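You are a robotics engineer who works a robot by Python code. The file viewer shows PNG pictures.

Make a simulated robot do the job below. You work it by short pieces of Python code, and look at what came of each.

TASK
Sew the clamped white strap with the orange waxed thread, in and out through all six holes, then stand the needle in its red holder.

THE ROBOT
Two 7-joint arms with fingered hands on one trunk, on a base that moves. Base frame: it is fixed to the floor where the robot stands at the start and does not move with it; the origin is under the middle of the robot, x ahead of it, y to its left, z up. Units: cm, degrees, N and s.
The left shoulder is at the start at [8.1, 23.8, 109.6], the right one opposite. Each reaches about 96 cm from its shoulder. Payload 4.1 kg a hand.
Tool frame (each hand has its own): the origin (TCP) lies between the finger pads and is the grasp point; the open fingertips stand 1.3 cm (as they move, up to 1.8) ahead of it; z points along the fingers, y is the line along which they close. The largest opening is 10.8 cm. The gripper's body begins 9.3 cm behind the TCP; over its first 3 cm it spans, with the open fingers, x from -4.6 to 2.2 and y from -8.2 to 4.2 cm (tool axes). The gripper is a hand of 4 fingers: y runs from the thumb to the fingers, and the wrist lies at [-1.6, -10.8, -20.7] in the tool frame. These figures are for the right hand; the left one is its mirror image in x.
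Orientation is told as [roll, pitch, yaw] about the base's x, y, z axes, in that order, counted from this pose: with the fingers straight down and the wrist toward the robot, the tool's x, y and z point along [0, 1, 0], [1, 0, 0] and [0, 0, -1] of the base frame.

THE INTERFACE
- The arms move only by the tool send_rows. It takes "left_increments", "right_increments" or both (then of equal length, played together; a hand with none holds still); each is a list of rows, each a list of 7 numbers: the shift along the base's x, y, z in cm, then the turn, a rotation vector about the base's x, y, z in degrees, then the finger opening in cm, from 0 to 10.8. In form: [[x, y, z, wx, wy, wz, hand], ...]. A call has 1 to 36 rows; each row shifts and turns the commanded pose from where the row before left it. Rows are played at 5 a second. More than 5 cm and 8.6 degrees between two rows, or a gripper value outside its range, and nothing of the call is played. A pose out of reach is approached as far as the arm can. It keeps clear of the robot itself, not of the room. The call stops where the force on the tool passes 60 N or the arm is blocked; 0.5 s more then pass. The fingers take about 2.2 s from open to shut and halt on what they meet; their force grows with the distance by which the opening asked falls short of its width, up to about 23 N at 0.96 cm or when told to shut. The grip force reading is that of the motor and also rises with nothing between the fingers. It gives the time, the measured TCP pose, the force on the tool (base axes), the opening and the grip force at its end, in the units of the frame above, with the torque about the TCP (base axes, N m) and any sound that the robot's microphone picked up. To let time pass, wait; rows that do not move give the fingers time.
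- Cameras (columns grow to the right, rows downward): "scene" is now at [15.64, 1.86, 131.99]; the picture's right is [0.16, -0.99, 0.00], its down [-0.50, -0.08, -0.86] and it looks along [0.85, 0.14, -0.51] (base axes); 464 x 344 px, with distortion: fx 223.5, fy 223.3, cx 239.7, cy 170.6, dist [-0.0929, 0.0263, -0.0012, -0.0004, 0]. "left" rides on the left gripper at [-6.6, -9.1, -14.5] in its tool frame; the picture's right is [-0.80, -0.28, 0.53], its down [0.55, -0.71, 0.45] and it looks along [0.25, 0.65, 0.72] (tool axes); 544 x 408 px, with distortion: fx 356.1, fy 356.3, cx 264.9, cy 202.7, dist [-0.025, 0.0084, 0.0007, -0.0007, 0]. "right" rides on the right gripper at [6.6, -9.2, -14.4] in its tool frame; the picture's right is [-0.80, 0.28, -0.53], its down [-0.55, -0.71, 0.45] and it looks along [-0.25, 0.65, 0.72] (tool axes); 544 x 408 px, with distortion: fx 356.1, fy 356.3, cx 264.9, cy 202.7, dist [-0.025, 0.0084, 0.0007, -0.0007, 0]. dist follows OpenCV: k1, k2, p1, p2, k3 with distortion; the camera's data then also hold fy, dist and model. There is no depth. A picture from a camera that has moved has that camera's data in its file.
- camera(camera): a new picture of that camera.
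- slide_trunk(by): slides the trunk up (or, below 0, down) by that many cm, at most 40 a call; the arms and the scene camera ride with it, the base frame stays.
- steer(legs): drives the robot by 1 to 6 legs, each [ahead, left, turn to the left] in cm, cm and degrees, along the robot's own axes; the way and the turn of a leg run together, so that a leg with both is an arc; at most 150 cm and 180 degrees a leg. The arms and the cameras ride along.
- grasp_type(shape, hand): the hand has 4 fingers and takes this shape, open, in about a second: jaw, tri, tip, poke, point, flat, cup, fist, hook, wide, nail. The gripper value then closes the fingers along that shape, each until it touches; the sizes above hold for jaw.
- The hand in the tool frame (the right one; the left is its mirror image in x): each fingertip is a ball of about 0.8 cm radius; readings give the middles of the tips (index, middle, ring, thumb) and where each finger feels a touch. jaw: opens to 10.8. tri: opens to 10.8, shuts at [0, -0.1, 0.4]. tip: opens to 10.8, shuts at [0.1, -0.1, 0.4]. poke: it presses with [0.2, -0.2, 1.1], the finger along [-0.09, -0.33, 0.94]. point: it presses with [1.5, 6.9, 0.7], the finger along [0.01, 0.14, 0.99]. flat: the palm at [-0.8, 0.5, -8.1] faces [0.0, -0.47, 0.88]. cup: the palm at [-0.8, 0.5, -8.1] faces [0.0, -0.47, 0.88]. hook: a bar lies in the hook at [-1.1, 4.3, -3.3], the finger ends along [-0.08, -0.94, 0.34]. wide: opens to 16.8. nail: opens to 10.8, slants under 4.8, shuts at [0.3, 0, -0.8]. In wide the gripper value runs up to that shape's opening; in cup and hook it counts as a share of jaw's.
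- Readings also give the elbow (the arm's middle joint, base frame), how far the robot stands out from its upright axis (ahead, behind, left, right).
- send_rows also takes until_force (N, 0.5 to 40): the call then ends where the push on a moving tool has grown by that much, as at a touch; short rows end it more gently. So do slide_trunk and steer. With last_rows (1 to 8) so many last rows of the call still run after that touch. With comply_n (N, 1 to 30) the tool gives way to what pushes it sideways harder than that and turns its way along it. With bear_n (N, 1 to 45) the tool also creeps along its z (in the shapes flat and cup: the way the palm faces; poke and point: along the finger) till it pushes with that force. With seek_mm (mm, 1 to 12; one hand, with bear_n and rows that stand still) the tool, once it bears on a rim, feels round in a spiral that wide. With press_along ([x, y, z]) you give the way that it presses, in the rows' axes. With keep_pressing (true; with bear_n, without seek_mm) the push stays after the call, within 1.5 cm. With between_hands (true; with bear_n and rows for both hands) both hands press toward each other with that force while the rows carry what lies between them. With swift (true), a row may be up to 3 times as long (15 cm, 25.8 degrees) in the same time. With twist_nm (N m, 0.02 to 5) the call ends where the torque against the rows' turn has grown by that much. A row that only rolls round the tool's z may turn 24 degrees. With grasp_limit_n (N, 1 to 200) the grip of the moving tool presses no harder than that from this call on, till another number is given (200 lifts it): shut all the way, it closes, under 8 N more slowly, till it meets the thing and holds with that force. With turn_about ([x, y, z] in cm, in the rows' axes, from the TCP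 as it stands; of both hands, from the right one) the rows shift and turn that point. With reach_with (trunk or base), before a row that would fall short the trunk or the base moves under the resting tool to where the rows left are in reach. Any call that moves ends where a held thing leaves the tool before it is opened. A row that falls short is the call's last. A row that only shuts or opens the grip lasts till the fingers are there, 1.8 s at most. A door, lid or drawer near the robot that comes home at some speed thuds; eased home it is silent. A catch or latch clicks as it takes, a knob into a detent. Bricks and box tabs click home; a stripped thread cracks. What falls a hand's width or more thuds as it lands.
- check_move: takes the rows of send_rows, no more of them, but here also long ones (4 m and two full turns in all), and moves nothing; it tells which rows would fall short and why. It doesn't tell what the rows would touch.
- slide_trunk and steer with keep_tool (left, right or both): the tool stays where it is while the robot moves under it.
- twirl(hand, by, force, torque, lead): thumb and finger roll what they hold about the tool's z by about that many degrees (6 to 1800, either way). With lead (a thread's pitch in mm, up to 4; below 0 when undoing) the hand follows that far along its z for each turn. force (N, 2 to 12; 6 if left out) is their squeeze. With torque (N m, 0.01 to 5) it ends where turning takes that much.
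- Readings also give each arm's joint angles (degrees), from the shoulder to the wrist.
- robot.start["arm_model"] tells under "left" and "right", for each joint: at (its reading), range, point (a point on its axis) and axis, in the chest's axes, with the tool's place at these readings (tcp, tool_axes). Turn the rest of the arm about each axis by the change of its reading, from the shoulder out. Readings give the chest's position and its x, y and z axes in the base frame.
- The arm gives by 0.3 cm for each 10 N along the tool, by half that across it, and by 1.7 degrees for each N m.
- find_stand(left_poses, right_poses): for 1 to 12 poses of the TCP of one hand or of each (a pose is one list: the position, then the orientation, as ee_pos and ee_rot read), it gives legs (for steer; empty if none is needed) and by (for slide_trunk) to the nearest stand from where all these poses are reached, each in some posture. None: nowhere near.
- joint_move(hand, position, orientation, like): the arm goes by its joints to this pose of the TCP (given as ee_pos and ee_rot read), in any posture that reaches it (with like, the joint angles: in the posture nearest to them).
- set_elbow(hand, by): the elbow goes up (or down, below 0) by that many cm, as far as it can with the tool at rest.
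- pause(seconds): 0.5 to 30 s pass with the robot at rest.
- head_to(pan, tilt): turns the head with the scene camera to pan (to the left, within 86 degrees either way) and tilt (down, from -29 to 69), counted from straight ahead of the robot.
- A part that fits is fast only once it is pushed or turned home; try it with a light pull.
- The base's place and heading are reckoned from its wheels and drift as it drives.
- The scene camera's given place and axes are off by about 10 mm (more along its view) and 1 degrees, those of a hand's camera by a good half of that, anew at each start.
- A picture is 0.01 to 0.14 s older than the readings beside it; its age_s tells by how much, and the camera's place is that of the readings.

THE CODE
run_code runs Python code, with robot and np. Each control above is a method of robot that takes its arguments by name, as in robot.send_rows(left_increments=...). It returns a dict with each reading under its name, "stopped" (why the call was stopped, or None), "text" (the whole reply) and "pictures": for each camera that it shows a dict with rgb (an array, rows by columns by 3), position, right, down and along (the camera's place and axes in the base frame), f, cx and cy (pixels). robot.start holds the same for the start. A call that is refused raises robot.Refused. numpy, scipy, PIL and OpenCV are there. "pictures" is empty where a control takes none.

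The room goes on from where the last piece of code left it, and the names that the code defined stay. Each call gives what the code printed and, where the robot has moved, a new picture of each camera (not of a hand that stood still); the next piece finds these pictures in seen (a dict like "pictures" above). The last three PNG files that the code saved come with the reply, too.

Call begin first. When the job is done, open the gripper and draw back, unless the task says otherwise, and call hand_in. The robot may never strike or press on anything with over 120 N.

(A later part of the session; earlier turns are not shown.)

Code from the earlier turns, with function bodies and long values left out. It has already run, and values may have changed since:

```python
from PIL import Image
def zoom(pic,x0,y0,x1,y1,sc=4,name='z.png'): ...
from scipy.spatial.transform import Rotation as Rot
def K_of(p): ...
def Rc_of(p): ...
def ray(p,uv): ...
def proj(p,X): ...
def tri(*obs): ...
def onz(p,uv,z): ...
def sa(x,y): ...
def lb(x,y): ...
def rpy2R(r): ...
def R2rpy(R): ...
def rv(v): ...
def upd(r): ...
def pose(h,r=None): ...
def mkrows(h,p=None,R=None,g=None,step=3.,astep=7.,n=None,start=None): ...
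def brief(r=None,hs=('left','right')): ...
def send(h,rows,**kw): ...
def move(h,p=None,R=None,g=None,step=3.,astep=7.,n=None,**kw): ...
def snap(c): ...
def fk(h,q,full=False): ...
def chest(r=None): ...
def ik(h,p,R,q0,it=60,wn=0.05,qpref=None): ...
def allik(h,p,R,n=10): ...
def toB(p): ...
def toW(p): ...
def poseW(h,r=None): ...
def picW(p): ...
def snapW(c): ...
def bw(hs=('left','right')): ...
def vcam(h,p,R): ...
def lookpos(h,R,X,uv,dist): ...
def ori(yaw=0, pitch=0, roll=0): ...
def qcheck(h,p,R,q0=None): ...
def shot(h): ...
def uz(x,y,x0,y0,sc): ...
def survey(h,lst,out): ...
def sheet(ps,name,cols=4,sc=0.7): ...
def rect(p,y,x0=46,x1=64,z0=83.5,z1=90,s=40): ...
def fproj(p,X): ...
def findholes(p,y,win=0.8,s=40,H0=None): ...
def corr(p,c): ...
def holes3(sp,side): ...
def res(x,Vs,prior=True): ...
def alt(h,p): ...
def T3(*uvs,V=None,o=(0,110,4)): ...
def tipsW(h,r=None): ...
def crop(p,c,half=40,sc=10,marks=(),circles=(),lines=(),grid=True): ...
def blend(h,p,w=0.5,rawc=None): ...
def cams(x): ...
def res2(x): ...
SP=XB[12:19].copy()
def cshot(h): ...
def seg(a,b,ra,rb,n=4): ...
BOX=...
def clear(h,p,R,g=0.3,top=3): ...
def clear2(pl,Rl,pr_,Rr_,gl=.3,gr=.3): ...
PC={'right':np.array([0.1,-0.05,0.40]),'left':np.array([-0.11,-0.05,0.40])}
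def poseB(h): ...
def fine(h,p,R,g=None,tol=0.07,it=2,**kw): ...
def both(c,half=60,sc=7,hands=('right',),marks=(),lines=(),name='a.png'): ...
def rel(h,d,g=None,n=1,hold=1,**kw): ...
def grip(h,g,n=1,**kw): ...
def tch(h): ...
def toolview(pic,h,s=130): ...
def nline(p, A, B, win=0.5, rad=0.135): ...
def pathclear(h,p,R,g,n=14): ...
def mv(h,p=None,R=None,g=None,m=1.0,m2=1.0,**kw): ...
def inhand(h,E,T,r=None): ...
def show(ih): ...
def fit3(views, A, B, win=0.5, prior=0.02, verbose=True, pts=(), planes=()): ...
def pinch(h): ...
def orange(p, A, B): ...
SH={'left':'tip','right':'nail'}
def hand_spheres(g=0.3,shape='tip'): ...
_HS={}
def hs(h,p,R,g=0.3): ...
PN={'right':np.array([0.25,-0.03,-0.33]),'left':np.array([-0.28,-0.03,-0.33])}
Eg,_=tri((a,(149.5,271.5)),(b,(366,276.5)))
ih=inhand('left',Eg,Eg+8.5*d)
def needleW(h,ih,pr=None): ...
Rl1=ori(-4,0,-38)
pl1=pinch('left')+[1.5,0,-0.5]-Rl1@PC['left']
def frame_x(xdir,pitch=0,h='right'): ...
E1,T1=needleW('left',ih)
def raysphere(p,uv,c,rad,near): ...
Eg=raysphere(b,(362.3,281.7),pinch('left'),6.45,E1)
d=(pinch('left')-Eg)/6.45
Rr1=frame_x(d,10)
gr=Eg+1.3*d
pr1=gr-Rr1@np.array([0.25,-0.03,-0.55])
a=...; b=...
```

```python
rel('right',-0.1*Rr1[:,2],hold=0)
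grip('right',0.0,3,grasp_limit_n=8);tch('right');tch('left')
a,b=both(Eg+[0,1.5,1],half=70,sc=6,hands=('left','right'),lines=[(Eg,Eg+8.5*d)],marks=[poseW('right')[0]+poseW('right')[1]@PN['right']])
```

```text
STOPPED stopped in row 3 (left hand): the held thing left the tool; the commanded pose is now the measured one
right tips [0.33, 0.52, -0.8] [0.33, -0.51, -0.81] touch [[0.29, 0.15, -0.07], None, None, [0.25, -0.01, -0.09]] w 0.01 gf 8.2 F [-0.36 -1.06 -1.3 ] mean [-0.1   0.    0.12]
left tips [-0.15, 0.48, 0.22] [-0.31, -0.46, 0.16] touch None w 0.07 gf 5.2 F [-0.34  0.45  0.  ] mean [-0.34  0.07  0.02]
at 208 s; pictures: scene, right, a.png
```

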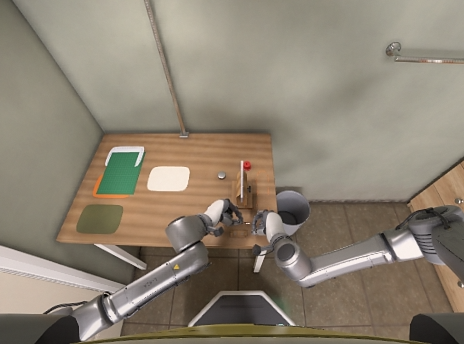

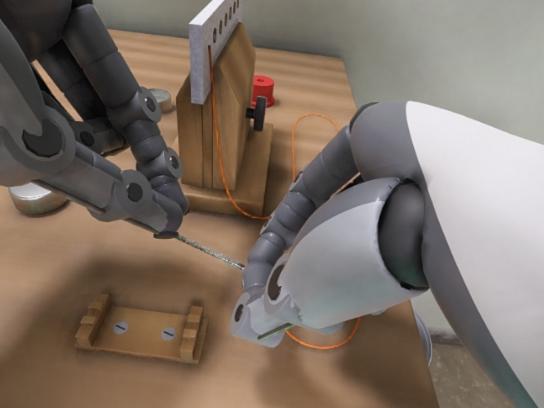

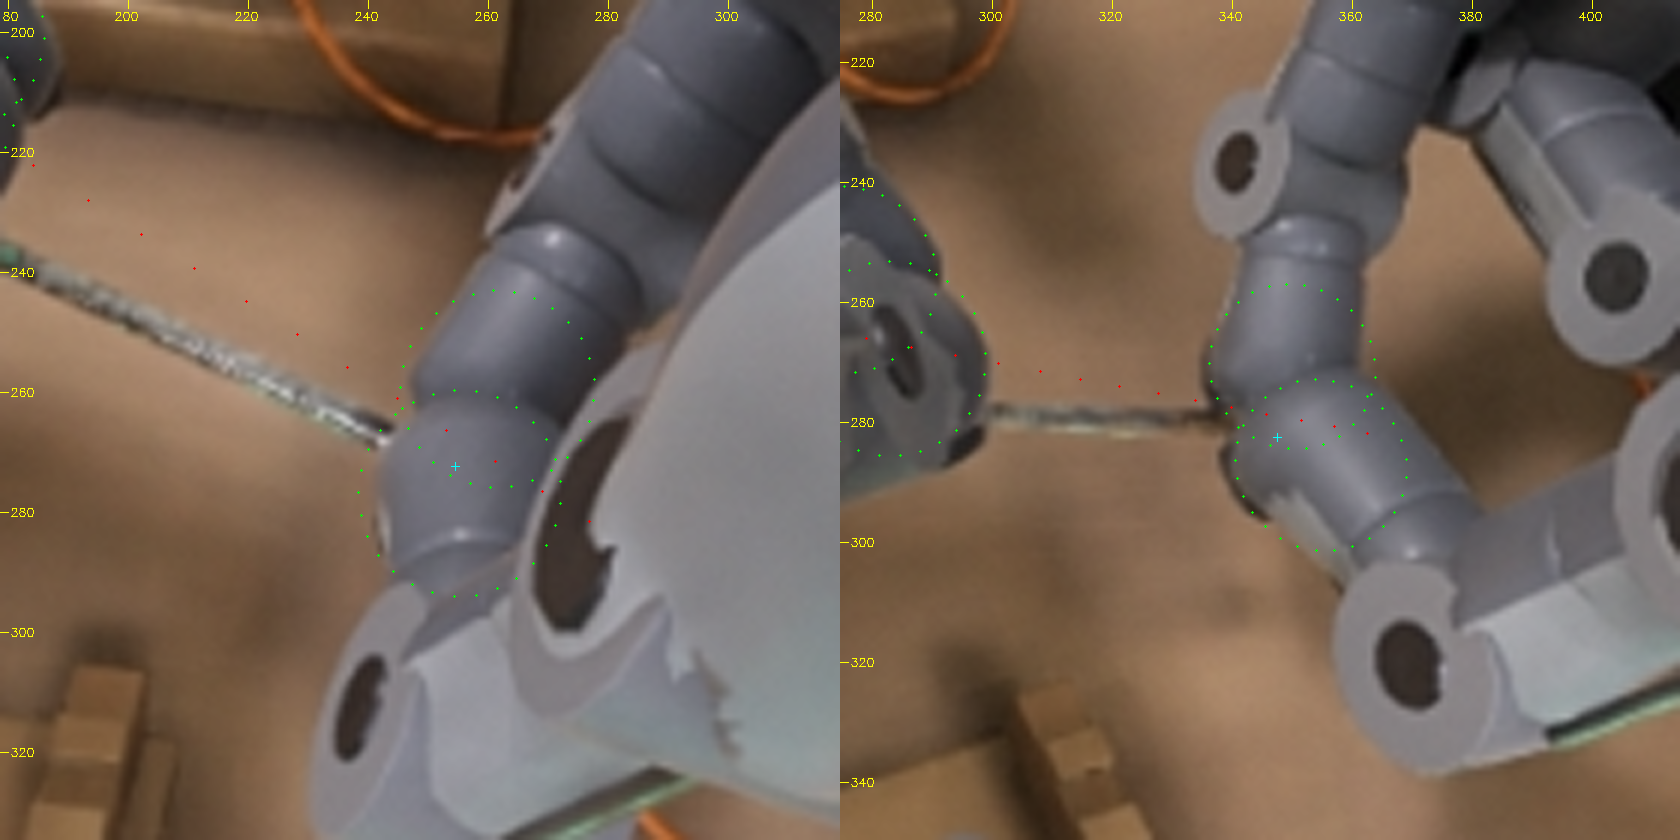

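```python
rel('left',[0,3,2.5],n=2,hold=0,g=1.2)
ims=[]
for i in range(4):
    a=cshot('right');ims.append(crop(a,(195,245),70,4));tch('right')
    if i<3: upd(robot.pause(seconds=2.5))
sheet(ims,'a.png',2,1)
```

```text
right tips [0.33, 0.52, -0.8] [0.33, -0.51, -0.81] touch [[0.23, 0.08, -0.04], None, None, [0.15, 0.02, -0.07]] w 0.01 gf 7.7 F [-0.68 -0.51  0.6 ] mean None
right tips [0.45, 0.48, -0.69] [0.33, -0.51, -0.81] touch [[0.33, 0.07, -0.1], None, None, [0.24, -0.02, 0.02]] w 0.01 gf 8.0 F [-0.24  0.44  0.4 ] mean [ 0.13 -0.15 -0.06]
right tips [0.25, 0.52, -0.78] [0.33, -0.51, -0.81] touch [[0.24, 0.14, -0.12], None, None, [0.25, 0.03, -0.03]] w 0.01 gf 7.8 F [ 0.25 -0.34 -0.8 ] mean [ 0.03  0.09 -0.04]
right tips [0.25, 0.52, -0.78] [0.33, -0.51, -0.81] touch [[0.22, 0.06, -0.09], None, None, [0.19, 0.02, 0.05]] w 0.01 gf 8.4 F [0.03 0.2  0.8 ] mean [-0.03 -0.02 -0.02]
at 216 s; pictures: scene, left, a.png
```

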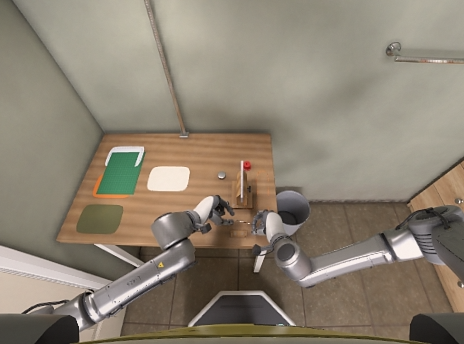

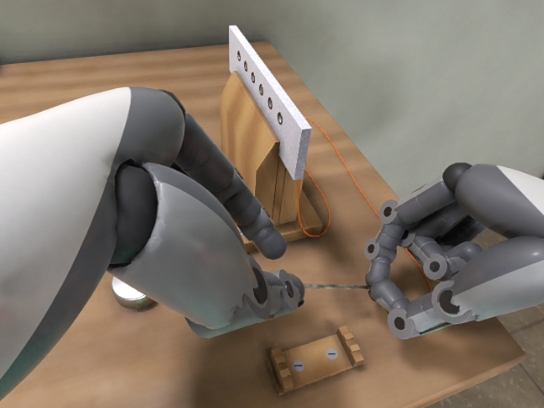

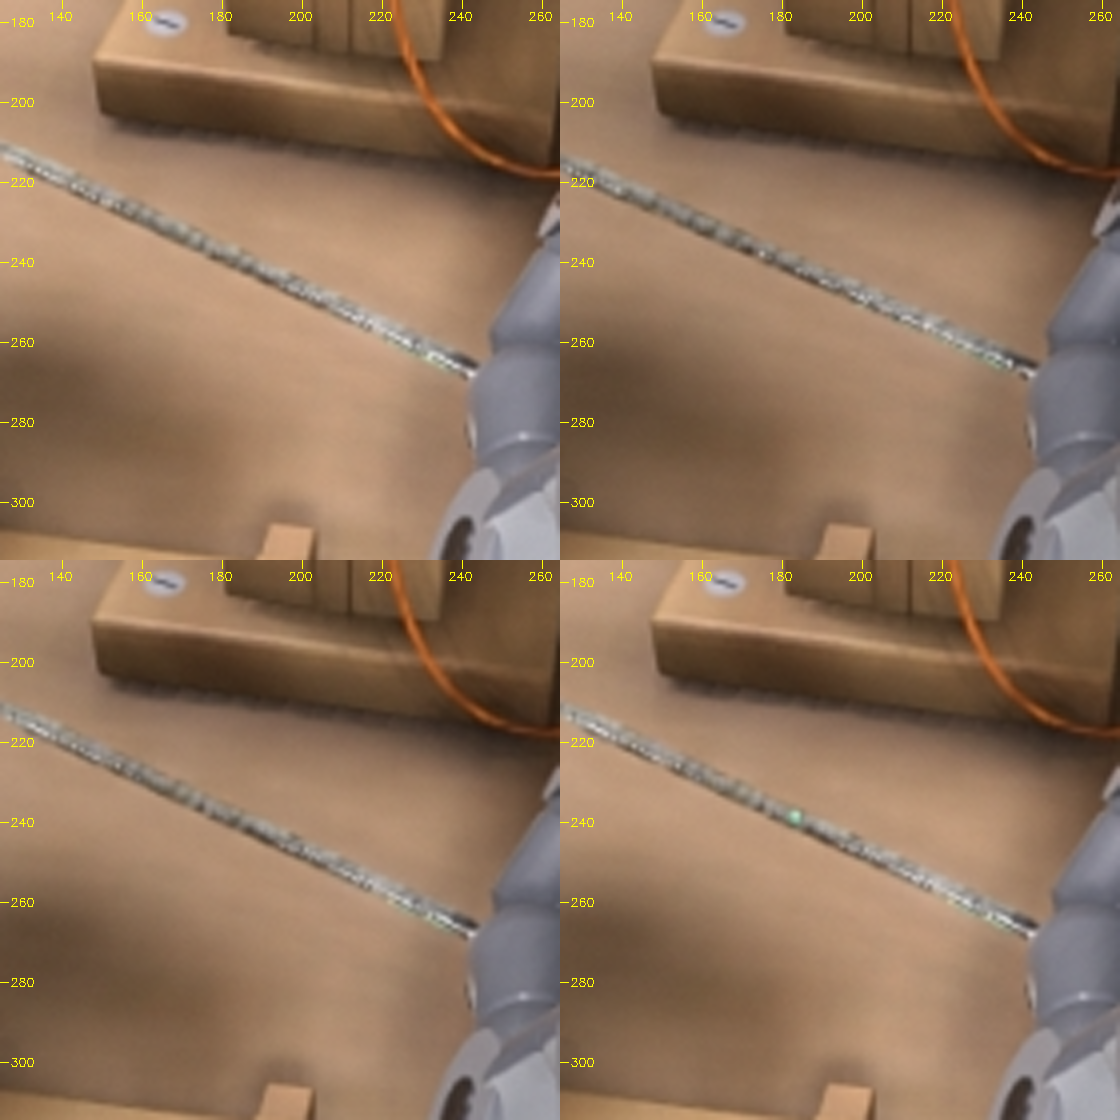

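```python
SH['left']='nail';mv('left',[46,14,92],ori(-40,10,-15));upd(robot.grasp_type(shape='nail',hand='left'));grip('left',1.4,2,grasp_limit_n=8)
PC={'right':np.array([0.25,0.03,-0.12]),'left':np.array([-0.28,0.03,-0.12])}
IH={'c':PC['right'].copy(),'d':np.array([1,0,0.]),'s':7.2}
a=cshot('right');E1,T1=needleW('right',IH);Rt=poseW('right')[1]
E1,T1=fit3([(a,2.4,8.0)],E1,T1,win=0.7,pts=[(pinch('right'),1)],planes=[(Rt[:,1],0.1)]);IH=inhand('right',E1,T1);print(show(IH))
Image.fromarray(crop(a,(175,240),90,5,lines=[(E1,T1)],marks=[T1])).save('a.png')
HR=holes3(SP,'right');HL=holes3(SP,'left');NY=np.array([np.sin(np.radians(-SP[4])),np.cos(np.radians(SP[4])),0]);print(NY)
def tool_for(h,ih,tip,dirW,pitch):
    # tool pose that puts the needle tip at tip, pointing along dirW; pitch = lean of the hand about the needle
    dirW=np.array(dirW,float)/np.linalg.norm(dirW);sx=np.sign(ih['d'][0]);R=frame_x(sx*dirW,pitch)
    a_=R@ih['d'];ax=np.cross(a_,dirW);ang=np.degrees(np.arctan2(np.linalg.norm(ax),a_@dirW))
    R=rv(ax/(np.linalg.norm(ax)+1e-12)*ang)@R
    return np.array(tip)-R@(ih['c']+ih['s']*ih['d']),R
for pit in (0,15,30,40):
    p,R=tool_for('right',IH,HR[0]+NY*(IH['s']-1.3),NY,pit);print(pit,p,R2rpy(R),clear('right',p,R),qcheck('right',p,R))
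```

```text
view 22.1 [0.09 0.7 ];
  view 22.9 [-0.04  0.03];
c [ 0.25  0.05 -0.13] d [ 0.98 -0.    0.22] s 7.17 ang 12.5 yaw -0.1
[0.02 1.   0.  ]
0 [51.04 -2.1  87.22] [12.52  0.01 -1.05] [(0.44, 'strap'), (1.29, 'clampT'), (2.65, 'clamp')] (array([ 33.,  32., -77., 110.,   1., -72.,  97.]), np.float64(0.0), 34, array([ 29.16, -39.91, 108.93]))
15 [51.09 -2.1  87.21] [ 12.54 -14.99  -1.05] [(0.44, 'strap'), (1.12, 'clampT'), (2.43, 'clamp')] (array([ 22.,  29., -74., 107., -24., -67.,  96.]), np.float64(0.0), 37, array([ 22.96, -39.05, 104.71]))
30 [51.14 -2.11 87.22] [ 12.57 -29.99  -1.06] [(0.44, 'strap'), (0.88, 'clampT'), (2.13, 'clamp')] (array([ 15.,  27., -72.,  99., -48., -60., 103.]), np.float64(0.0), 45, array([ 18.51, -38.24, 102.57]))
40 [51.17 -2.11 87.23] [ 12.59 -39.99  -1.07] [(0.44, 'strap'), (0.71, 'clampT'), (1.92, 'clamp')] (array([ 14.,  26., -72.,  93., -65., -59., 113.]), np.float64(0.0), 49, array([ 17.29, -37.82, 102.02]))
at 223 s; pictures: scene, left, a.png
```

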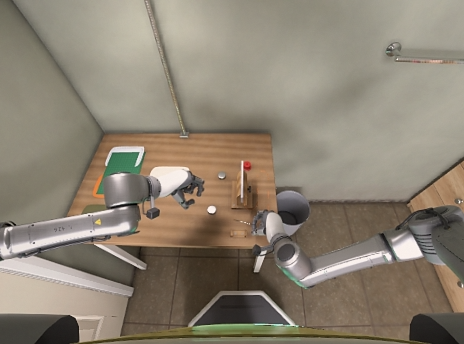

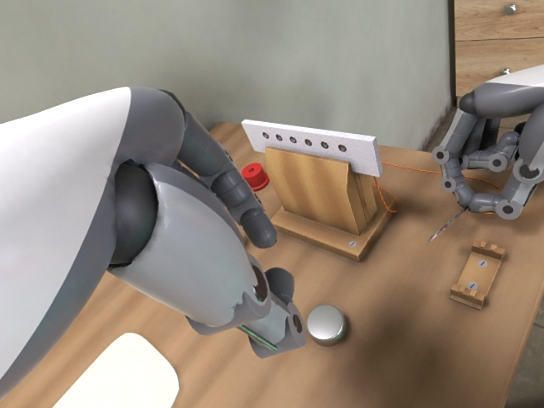

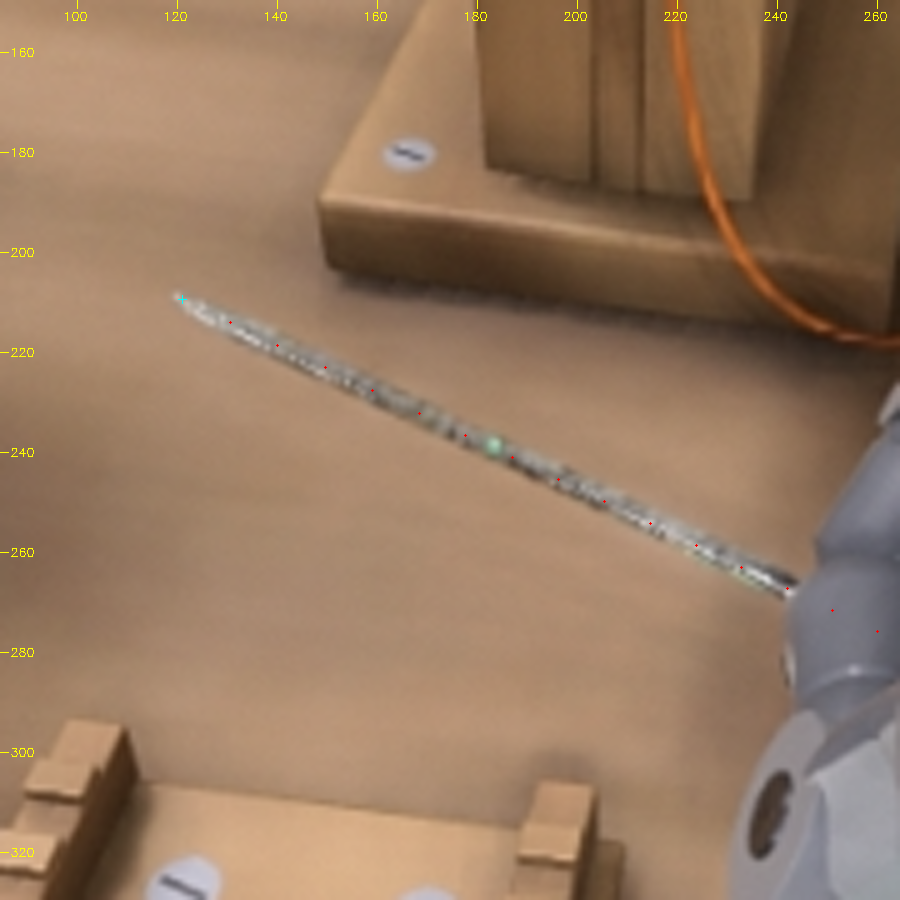

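```python
b=cshot('left');print(tri((a,(119.3,208.3)),(b,(429,241.5))),T1)
E1,T1=fit3([(a,2.4,8.0),(b,3.0,8.0)],E1,T1,win=0.6,pts=[(pinch('right'),0.5)]);IH=inhand('right',E1,T1);print(show(IH),T1)
sheet([crop(q,fproj(q,(E1+2*T1)/3)[0],70,6,lines=[(E1,T1)],marks=[T1]) for q in (a,b)],'a.png',2,1)
def occl(cam,X_,h,p,R,g):
    c,rad=hs(h,p,R,g);v=X_-cam;Ln=np.linalg.norm(v);v=v/Ln;t=np.clip((c-cam)@v,3.5,Ln-0.3)
    D=np.linalg.norm(cam+t[:,None]*v-c,axis=1)-rad;D[-3:]=np.where(np.linalg.norm(c[-3:]-cam,axis=1)<7,9,D[-3:]);return D.min()
def findview(h,X_,want,other,dists=(18,21,24),yaws=range(0,200,15),pits=range(-30,70,15),rols=(-20,0,20,40),top=5,mc=2.5,uvs=[(150,230),(90,200),(160,330),(170,120)]):
    sg=1 if h=='right' else -1;o='left' if h=='right' else 'right';want=np.array(want,float)/np.linalg.norm(want);out=[];R_now=poseW(h)[1]
    for yaw in yaws:
      for pit in pits:
        for rol in rols:
          R=ori(sg*yaw,pit,sg*rol)
          for uv in uvs:
            u=uv if sg>0 else (529.8-uv[0],uv[1]);o_,dd=ray(vcam(h,np.zeros(3),R),u);al=np.degrees(np.arccos(-dd@want))
            if al>18: continue
            for d in dists:
                p=X_-o_-dd*d;c1=clear(h,p,R,1.4,1)[0][0]
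                if c1<mc: continue
                c2=min((clear2(p,R,*ot,1.4,1.4) if h=='left' else clear2(*ot,p,R,1.4,1.4))[0] for ot in other)
                if c2<mc or occl(p+o_,X_,o,*other[0],0.3)<0.8: continue
                out.append((al*0.3+d*0.5+0.02*np.degrees(Rot.from_matrix(R@R_now.T).magnitude()),yaw,pit,rol,uv,d,round(al),c1,c2,p,R));break
    out.sort(key=lambda a:a[0]);res_=[]
    for x in out[:25]:
        q=qcheck(h,x[-2],x[-1])
        if q[1]<0.1 and q[2]>12 and abs(q[3][1])<56: res_.append(x);print(x[1:-1],q[0],q[2])
        if len(res_)>=top: break
    return res_
pre=tool_for('right',IH,HR[0]-NY*2.0,NY,25);fin=tool_for('right',IH,HR[0]+NY*1.0,NY,25)
fv=findview('left',HR[0]-NY*3,[0.1,0.35,1],[pre,fin])
```

```text
(array([43.27,  2.51, 81.3 ]), [0.06, 0.06]) [43.58  2.55 81.03]
  view 22.9 [-0.03 -0.  ];  view 16.6 [0.01 0.07];
  view 22.9 [-0.02  0.01];  view 16.4 [ 0.01 -0.01];
c [ 0.26  0.06 -0.15] d [ 0.98 -0.03  0.18] s 7.17 ang 10.2 yaw -1.7 [43.33  2.49 81.29]
(75, -15, 0, (90, 200), 21, 5, 2.92, 5.32, array([60.25, -1.61, 91.27])) [ 66.  28. -84.  89.  70. -52.   1.] 51
(15, -30, 20, (150, 230), 24, 2, 2.79, 8.26, array([54.28,  3.61, 91.8 ])) [ 55.  39. -75. 100.  69. -59.  57.] 44
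(0, -30, 0, (90, 200), 18, 12, 3.46, 7.82, array([52.4 ,  5.39, 88.04])) [ 54.  34. -81. 102.  52. -77.  83.] 38
(15, -30, 20, (90, 200), 21, 8, 2.72, 10.93, array([55.07,  5.75, 87.59])) [ 52.  38. -75.  95.  68. -56.  51.] 49
(60, -15, 20, (150, 230), 24, 3, 2.78, 5.37, array([57.56,  0.81, 91.89])) [ 62.  33. -78.  87.  89. -53.   3.] 56
at 223 s; pictures: a.png
```

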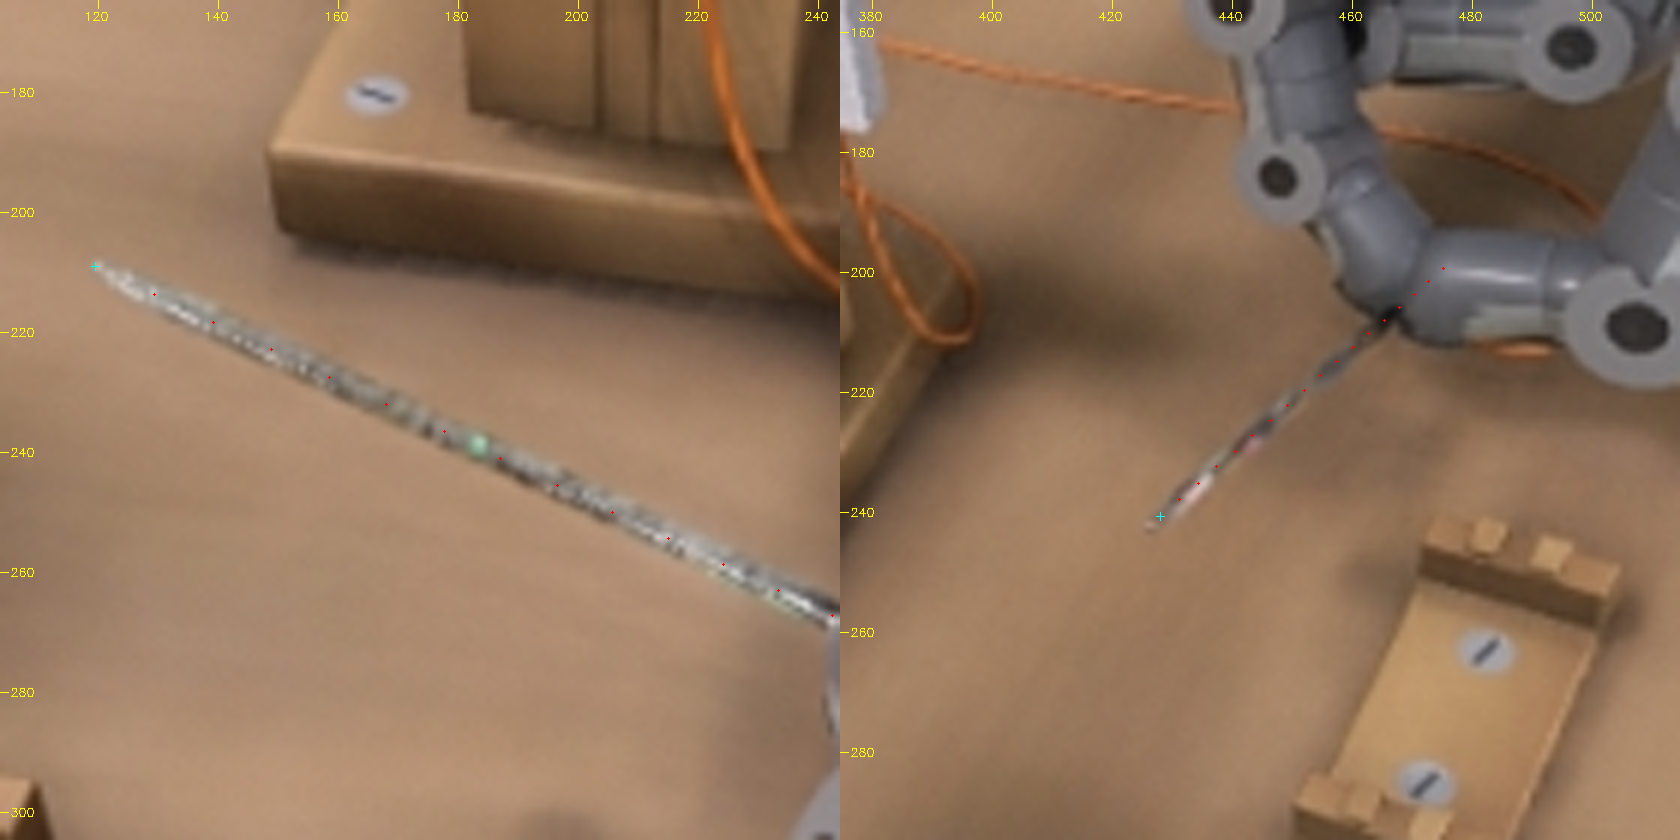

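```python
IH['s']=7.25
wp=tool_for('right',IH,[44,-3,87],NY,20);mv('right',*wp,step=2,astep=5);tch('right')
pre=tool_for('right',IH,HR[0]-NY*2.0,NY,25);mv('right',*pre,step=2);tch('right')
pv,Rv=fv[1][-2:];mv('left',pv+[-2,5,2],Rv);mv('left',pv,Rv,step=2)
print(fine('right',*pre));bw()
def look(h,ih,half=60,sc=7,c=None,name='a.png',t=(2.2,8.2),t2=None,win=0.5,holes=True):
    o='left' if h=='right' else 'right';a=cshot(h);b=cshot(o);E,T=needleW(h,ih);p,R=poseW(h);t2=t2 or t
    E,T=fit3([(a,*t),(b,*t2)],E,T,win=win,pts=[(p+R@ih['c'],0.5)]);ih2=inhand(h,E,T);print(show(ih2),'tip',T,'dir',(T-E)/8.5)
    c=T if c is None else c
    sheet([crop(q,fproj(q,c)[0],half,sc,lines=[(E,T)],marks=[T]+(list(HR if q['position'][1]<-0.3 else HL) if holes else [])) for q in (a,b)],name,2,1)
    return ih2,E,T,a,b
ih2,E1,T1,a,b=look('right',IH)
```

```text
right tips [0.25, 0.52, -0.78] [0.33, -0.51, -0.81] touch [[0.25, 0.13, -0.15], None, None, [0.17, -0.01, 0.05]] w 0.01 gf 8.2 F [-0.27 -0.47 -0.4 ] mean None
right tips [0.25, 0.52, -0.78] [0.33, -0.51, -0.81] touch [[0.19, 0.17, -0.19], None, None, [0.21, -0.02, -0.06]] w 0.01 gf 7.9 F [ 0.21  0.07 -0.8 ] mean None
[-0.11  0.   -0.13]
t 232.7 stopped: None
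  left [54.25  3.68 91.79] [-22.7  27.7 -26.3] F [0.03 0.2  1.3 ] w 1.45 gf 0.0 q [56.0, 39.9, -76.8, 102.1, 68.3, -57.6, 58.4] el [ 39.29  40.68 121.61]
  right [ 51.1  -10.    87.39] [ 10.9 -24.6  -2.7] F [ 0.22 -1.25  0.  ] w 0.01 gf 7.6 q [44.5, 42.7, -107.4, 109.6, -31.5, -77.8, 131.1] el [ 32.84 -44.57 115.63]
  >> ["right joints allow a turn about the tool's z of: [110.0, -150.0]"]
  view 27.4 [0.05 0.1 ];  view 22.7 [-0.14 -0.19];
  view 27.5 [ 0.03 -0.01];  view 22.6 [-0.02  0.  ];
c [ 0.24  0.09 -0.05] d [ 0.98 -0.02  0.2 ] s 7.25 ang 11.8 yaw -1.4 tip [51.38 -2.53 87.34] dir [ 0.03  1.   -0.02]
at 233 s; pictures: scene, right, left, a.png
```

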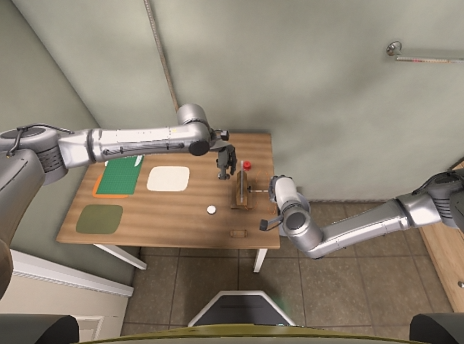

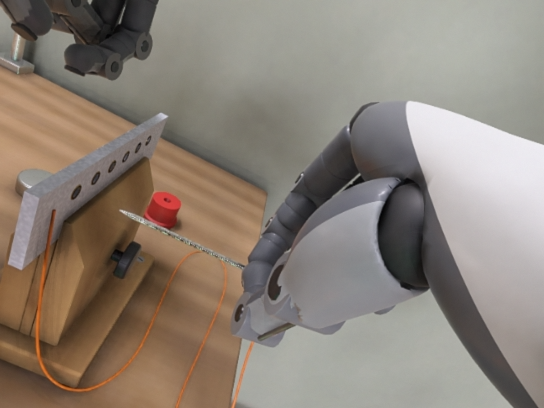

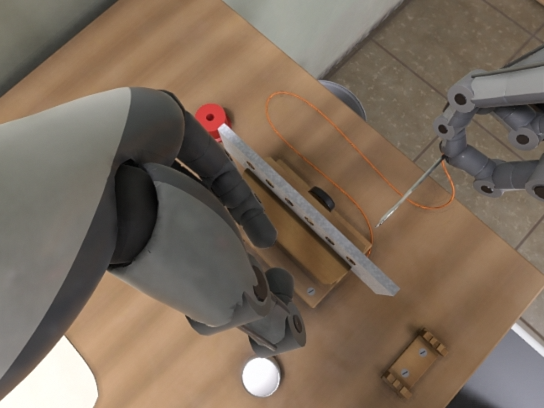

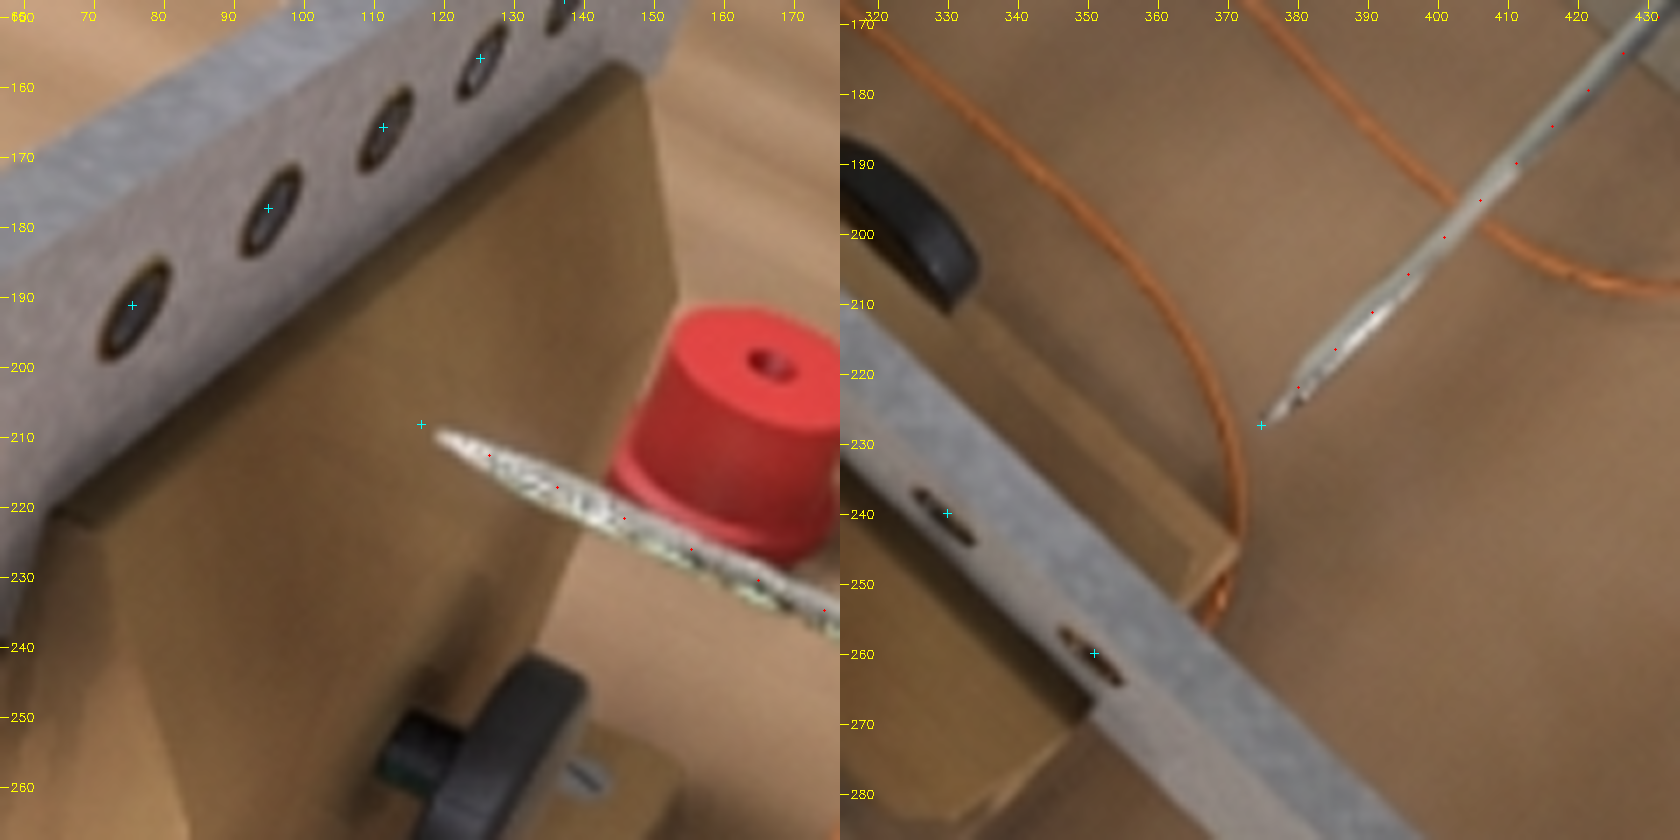

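```python
IH=ih2;IH['s']=7.17
E1,T1=E1+0*NY,T1-0.08*NY
tgt=HR[0]-NY*0.5;rel('right',tgt-T1,n=2,hold=1);tch('right')
ih2,E1,T1,a,b=look('right',IH,half=42,sc=10,t2=(2.2,7.6));print('err',T1-tgt)
```

```text
right tips [0.25, 0.52, -0.78] [0.33, -0.51, -0.81] touch [[0.15, 0.1, -0.25], None, None, [0.21, 0.0, -0.06]] w 0.01 gf 8.3 F [ 0.89 -0.13 -0.3 ] mean None
  view 27.0 [ 0.   -0.01];  view 25.4 [-0.02  0.01];
  view 27.0 [0. 0.];  view 25.4 [0. 0.];
c [ 0.24  0.1  -0.04] d [ 0.98 -0.03  0.2 ] s 7.17 ang 11.5 yaw -1.5 tip [51.12 -0.98 87.42] dir [ 0.03  1.   -0.02]
err [0.01 0.1  0.02]
at 234 s; pictures: scene, right, a.png
```

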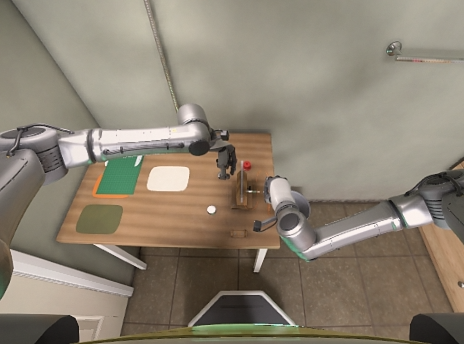

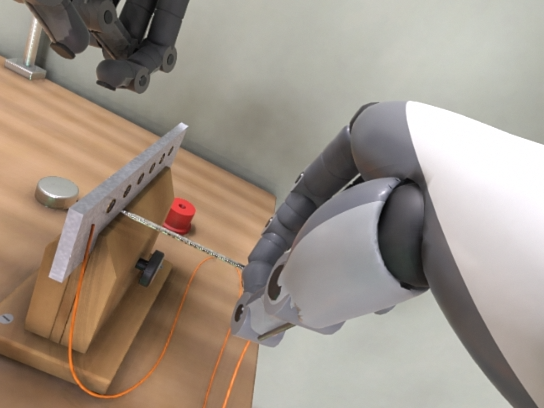

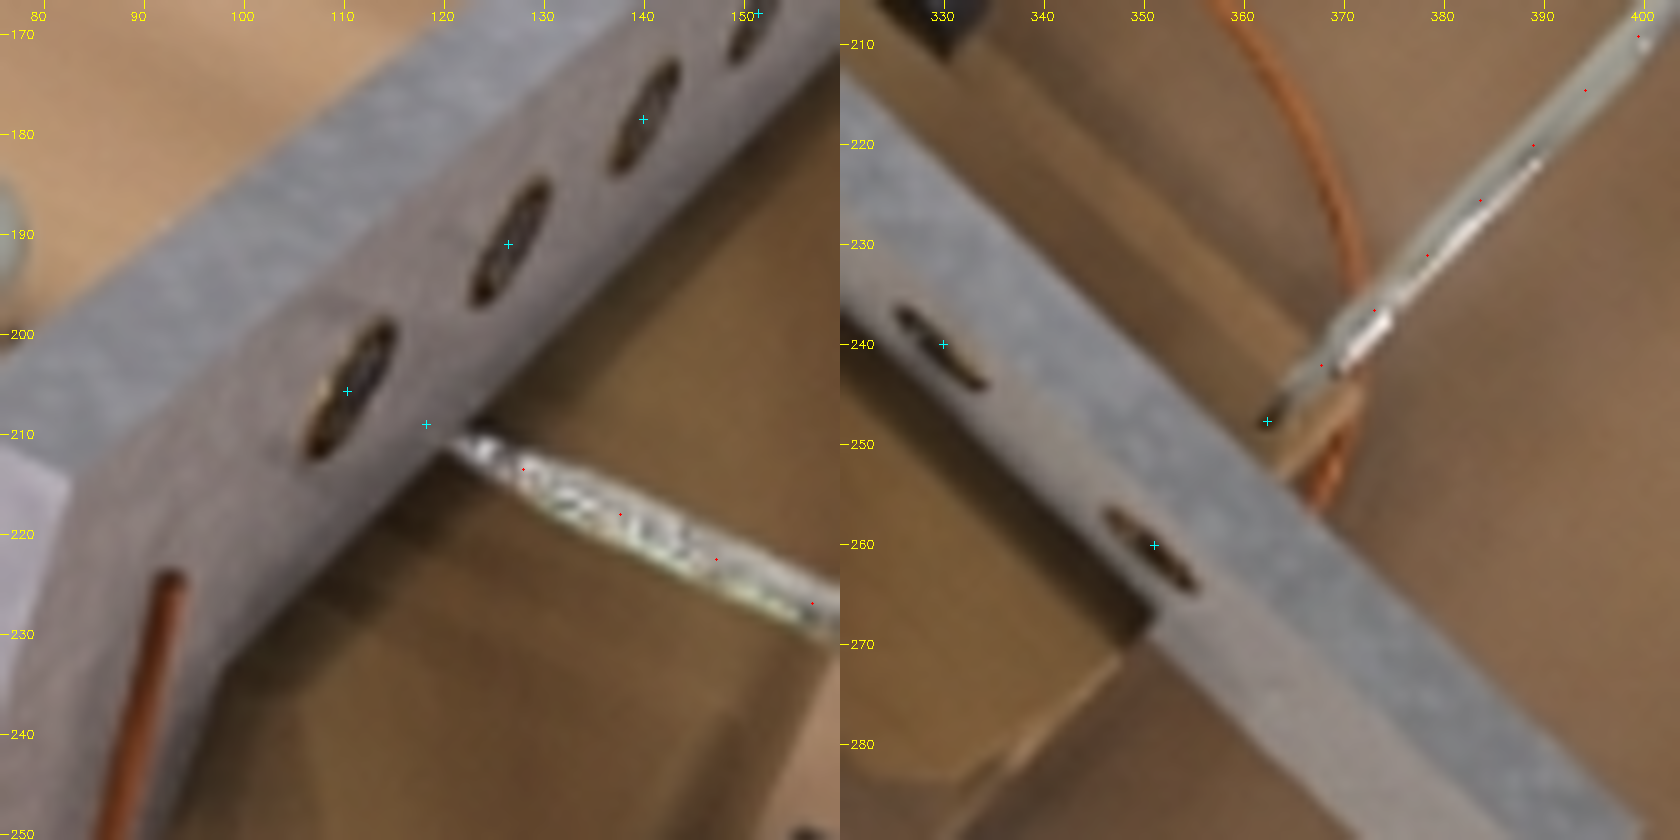

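```python
IH=ih2;dn=(T1-E1)/8.5
rel('right',dn*2.0,n=6,hold=1,until_force=3);tch('right')
ih2,E1,T1,a,b=look('right',IH,half=60,sc=7,t=(2.2,6.3),t2=(2.2,6.0))
```

```text
right tips [0.25, 0.52, -0.78] [0.33, -0.51, -0.81] touch [[0.24, 0.1, -0.17], None, None, [0.18, -0.06, -0.1]] w 0.01 gf 8.1 F [-0.38  0.16 -0.5 ] mean None
  view 26.9 [-0.04 -0.07];  view 27.3 [-0.06 -0.04];
  view 26.9 [0. 0.];  view 27.3 [-0.01  0.  ];
c [ 0.23  0.15 -0.02] d [ 0.98 -0.02  0.19] s 7.17 ang 10.9 yaw -1.2 tip [51.15  0.73 87.46] dir [ 0.03  1.   -0.01]
at 236 s; pictures: scene, right, a.png
```

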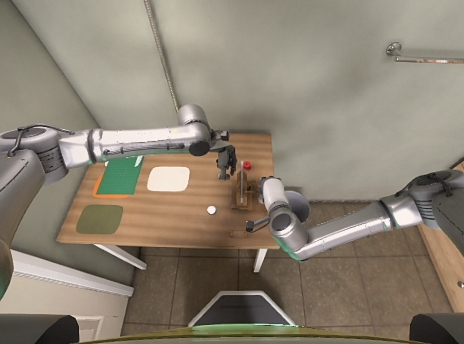

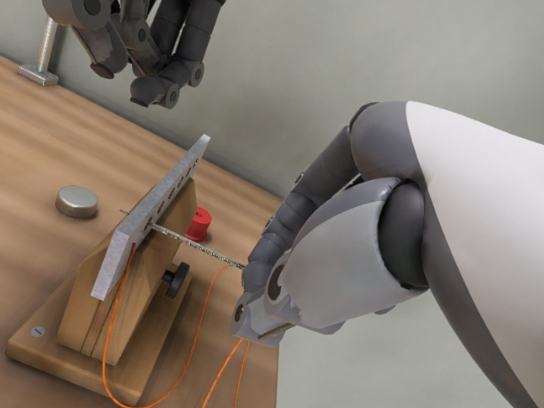

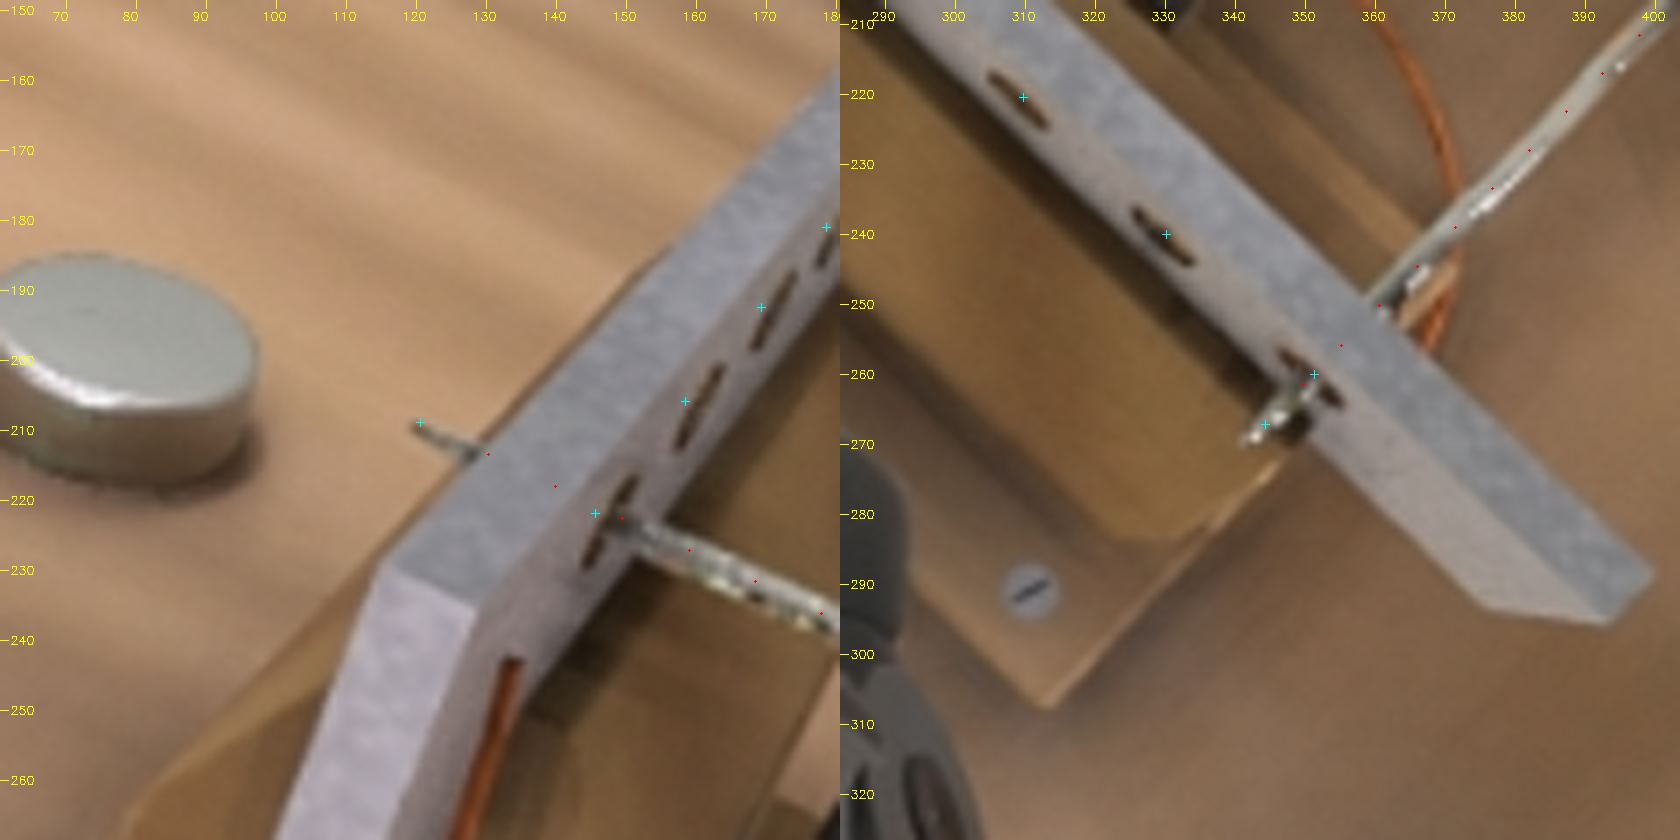

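```python
IHN={'right':dict(c=np.array([0.25,0.08,-0.1]),d=np.array([0.98,-0.025,0.195]),s=0),'left':dict(c=np.array([-0.28,0.08,-0.1]),d=np.array([-0.98,-0.025,0.195]),s=0)}
for k in IHN: IHN[k]['d']/=np.linalg.norm(IHN[k]['d'])
for i in (0,4):
  for pit in (10,0,-15,-30):
    p,R=tool_for('left',IHN['left'],HL[i]+NY*1.3,NY,pit)
    q=qcheck('left',p,R,[70,18,-95,70,119,-75,-122]);print(i,pit,p,R2rpy(R),clear('left',p,R,1.4,2),q[:3])
mv('left',pv+[0,3,2],Rv)
IH=ih2;IH['s']=7.25
E1,T1=needleW('right',IH);tgt=HL[0]+NY*4.5+[0,0,-0.05]
p,R=poseW('right');mv('right',p+tgt-T1,R,step=0.6,m=0.3,until_force=3);tch('right')
a=cshot('right');b=cshot('left');E1,T1=needleW('right',IH);print(E1,T1)
sheet([crop(q,fproj(q,HL[0])[0],105,4,lines=[(E1,T1)],marks=[T1]) for q in (a,b)],'a.png',2,1)
```

```text
0 10 [51.19  1.13 87.24] [ -11.5    -9.86 -179.51] [(-0.37, 'strap'), (0.96, 'clampT')] (array([  69.,    4.,  -86.,   47.,  111., -102., -121.]), np.float64(0.0), 13)
0 0 [51.22  1.13 87.25] [ -11.25    0.14 -179.53] [(-0.28, 'strap'), (1.24, 'clampT')] (array([  70.,   11.,  -89.,   66.,  107.,  -91., -110.]), np.float64(0.0), 24)
0 -15 [51.26  1.13 87.28] [ -10.87   15.14 -179.48] [(0.1, 'strap'), (1.06, 'clampT')] (array([ 71.,  18., -93.,  85.,  94., -80., -95.]), np.float64(0.0), 35)
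0 -30 [51.29  1.13 87.31] [ -10.42   30.13 -179.31] [(-0.17, 'strap'), (0.75, 'clampT')] (array([ 71.,  20., -99.,  98.,  77., -74., -79.]), np.float64(0.0), 41)
4 10 [58.37  1.01 87.24] [ -11.5    -9.86 -179.51] [(-0.49, 'strap'), (0.93, 'clampT')] (array([  66.,   -0.,  -69.,   36.,   91., -110., -128.]), np.float64(3.27), 5)
4 0 [58.4   1.01 87.25] [ -11.25    0.14 -179.53] [(-0.39, 'strap'), (1.18, 'clampT')] (array([  70.,   -7.,  -75.,   21.,   92., -103., -135.]), np.float64(0.14), 12)
4 -15 [58.44  1.01 87.28] [ -10.87   15.14 -179.48] [(0.0, 'strap'), (0.8, 'clampT')] (array([  71.,   11.,  -90.,   65.,   96.,  -84., -109.]), np.float64(0.0), 31)
4 -30 [58.46  1.01 87.31] [ -10.42   30.13 -179.31] [(-0.87, 'strap'), (0.22, 'clampT')] (array([ 72.,  17., -95.,  83.,  81., -75., -92.]), np.float64(0.0), 40)
right tips [0.25, 0.52, -0.78] [0.33, -0.51, -0.81] touch [[0.25, 0.08, -0.23], None, None, [0.23, -0.02, -0.19]] w 0.01 gf 7.8 F [-0.07 -0.49 -0.5 ] mean None
[51.07 -3.68 87.33] [51.31  4.82 87.26]
at 239 s; pictures: scene, right, left, a.png
```

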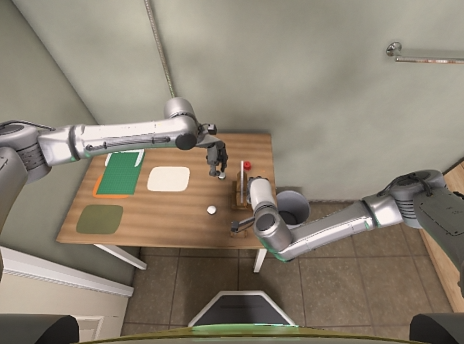

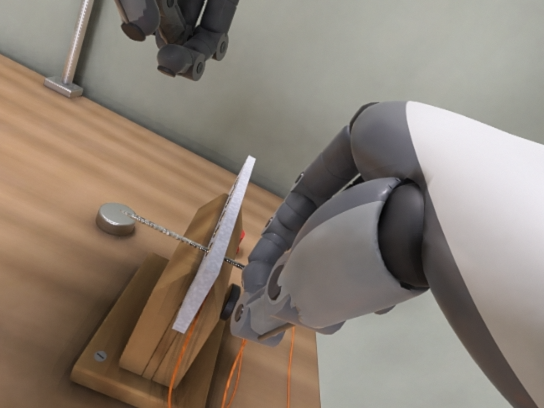

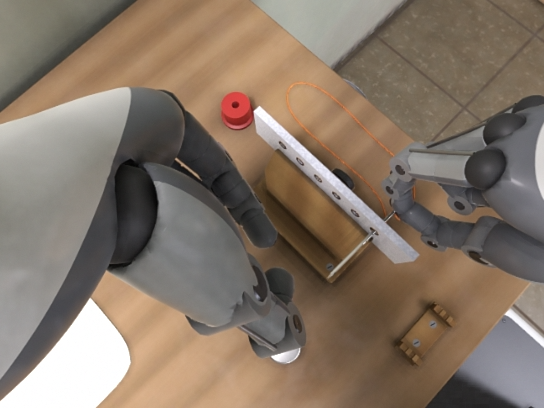

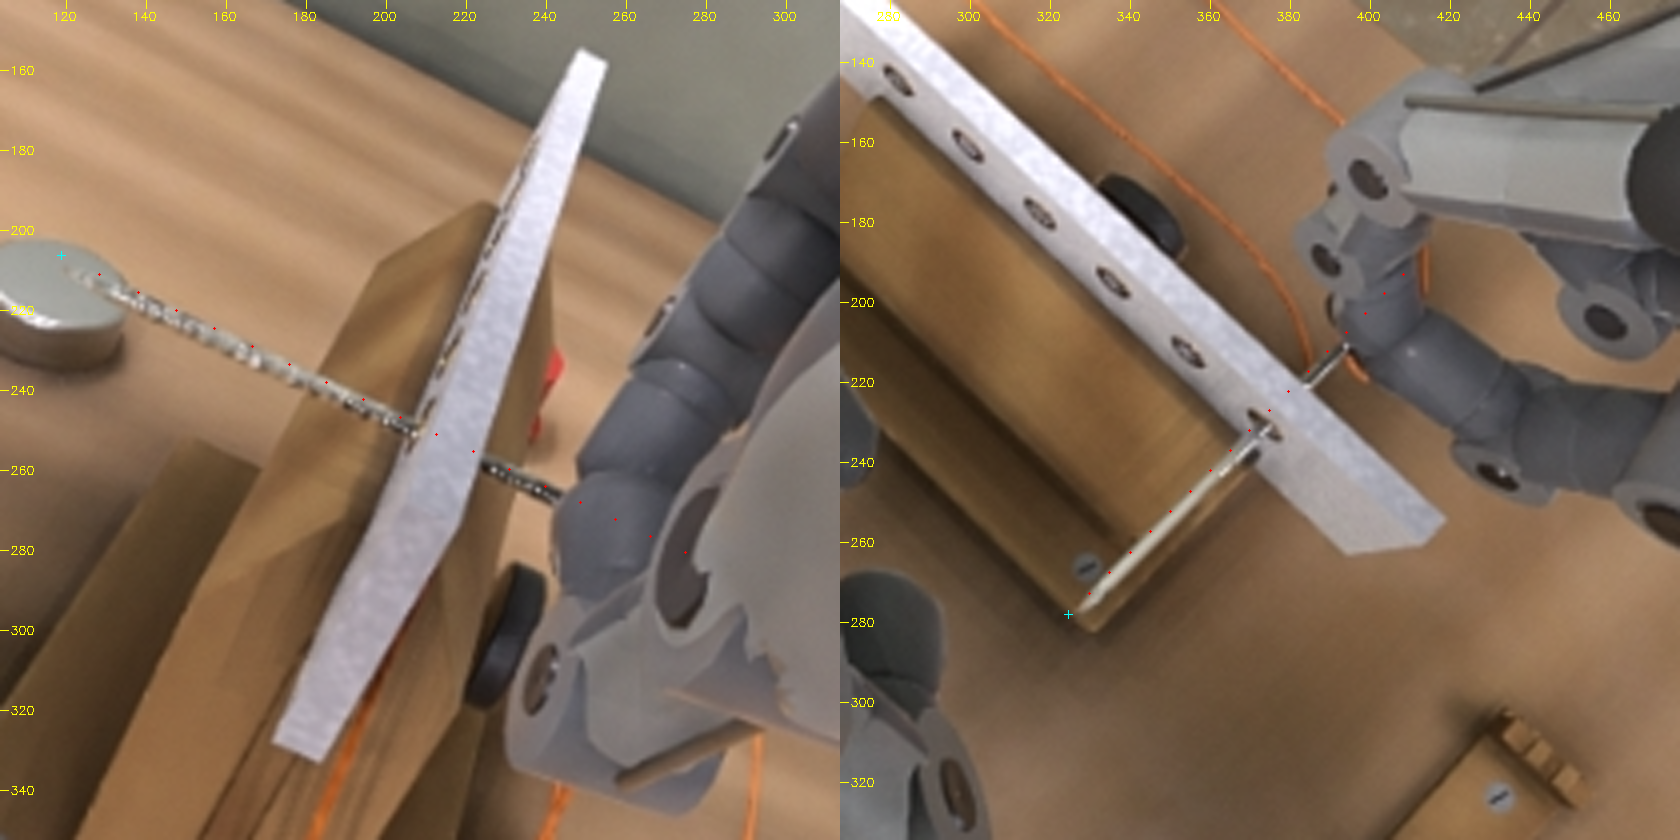

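```python
grip('right',1.0,1);ims=[]
for i in range(3):
    a=cshot('right');ims.append(crop(a,fproj(a,HL[0])[0],105,3,lines=[(E1,T1)]))
    if i<2: upd(robot.pause(seconds=1.5))
b=cshot('left');ims.append(crop(b,fproj(b,HL[0])[0],105,3,lines=[(E1,T1)]));tch('right')
sheet(ims,'a.png',2,1)
```

```text
right tips [0.3, 1.22, -0.8] [0.13, -1.39, -0.95] touch None w 1.07 gf 0.2 F [-0.34  0.45  0.2 ] mean [-0.05 -0.19  0.06]
at 244 s; pictures: scene, right, a.png
```

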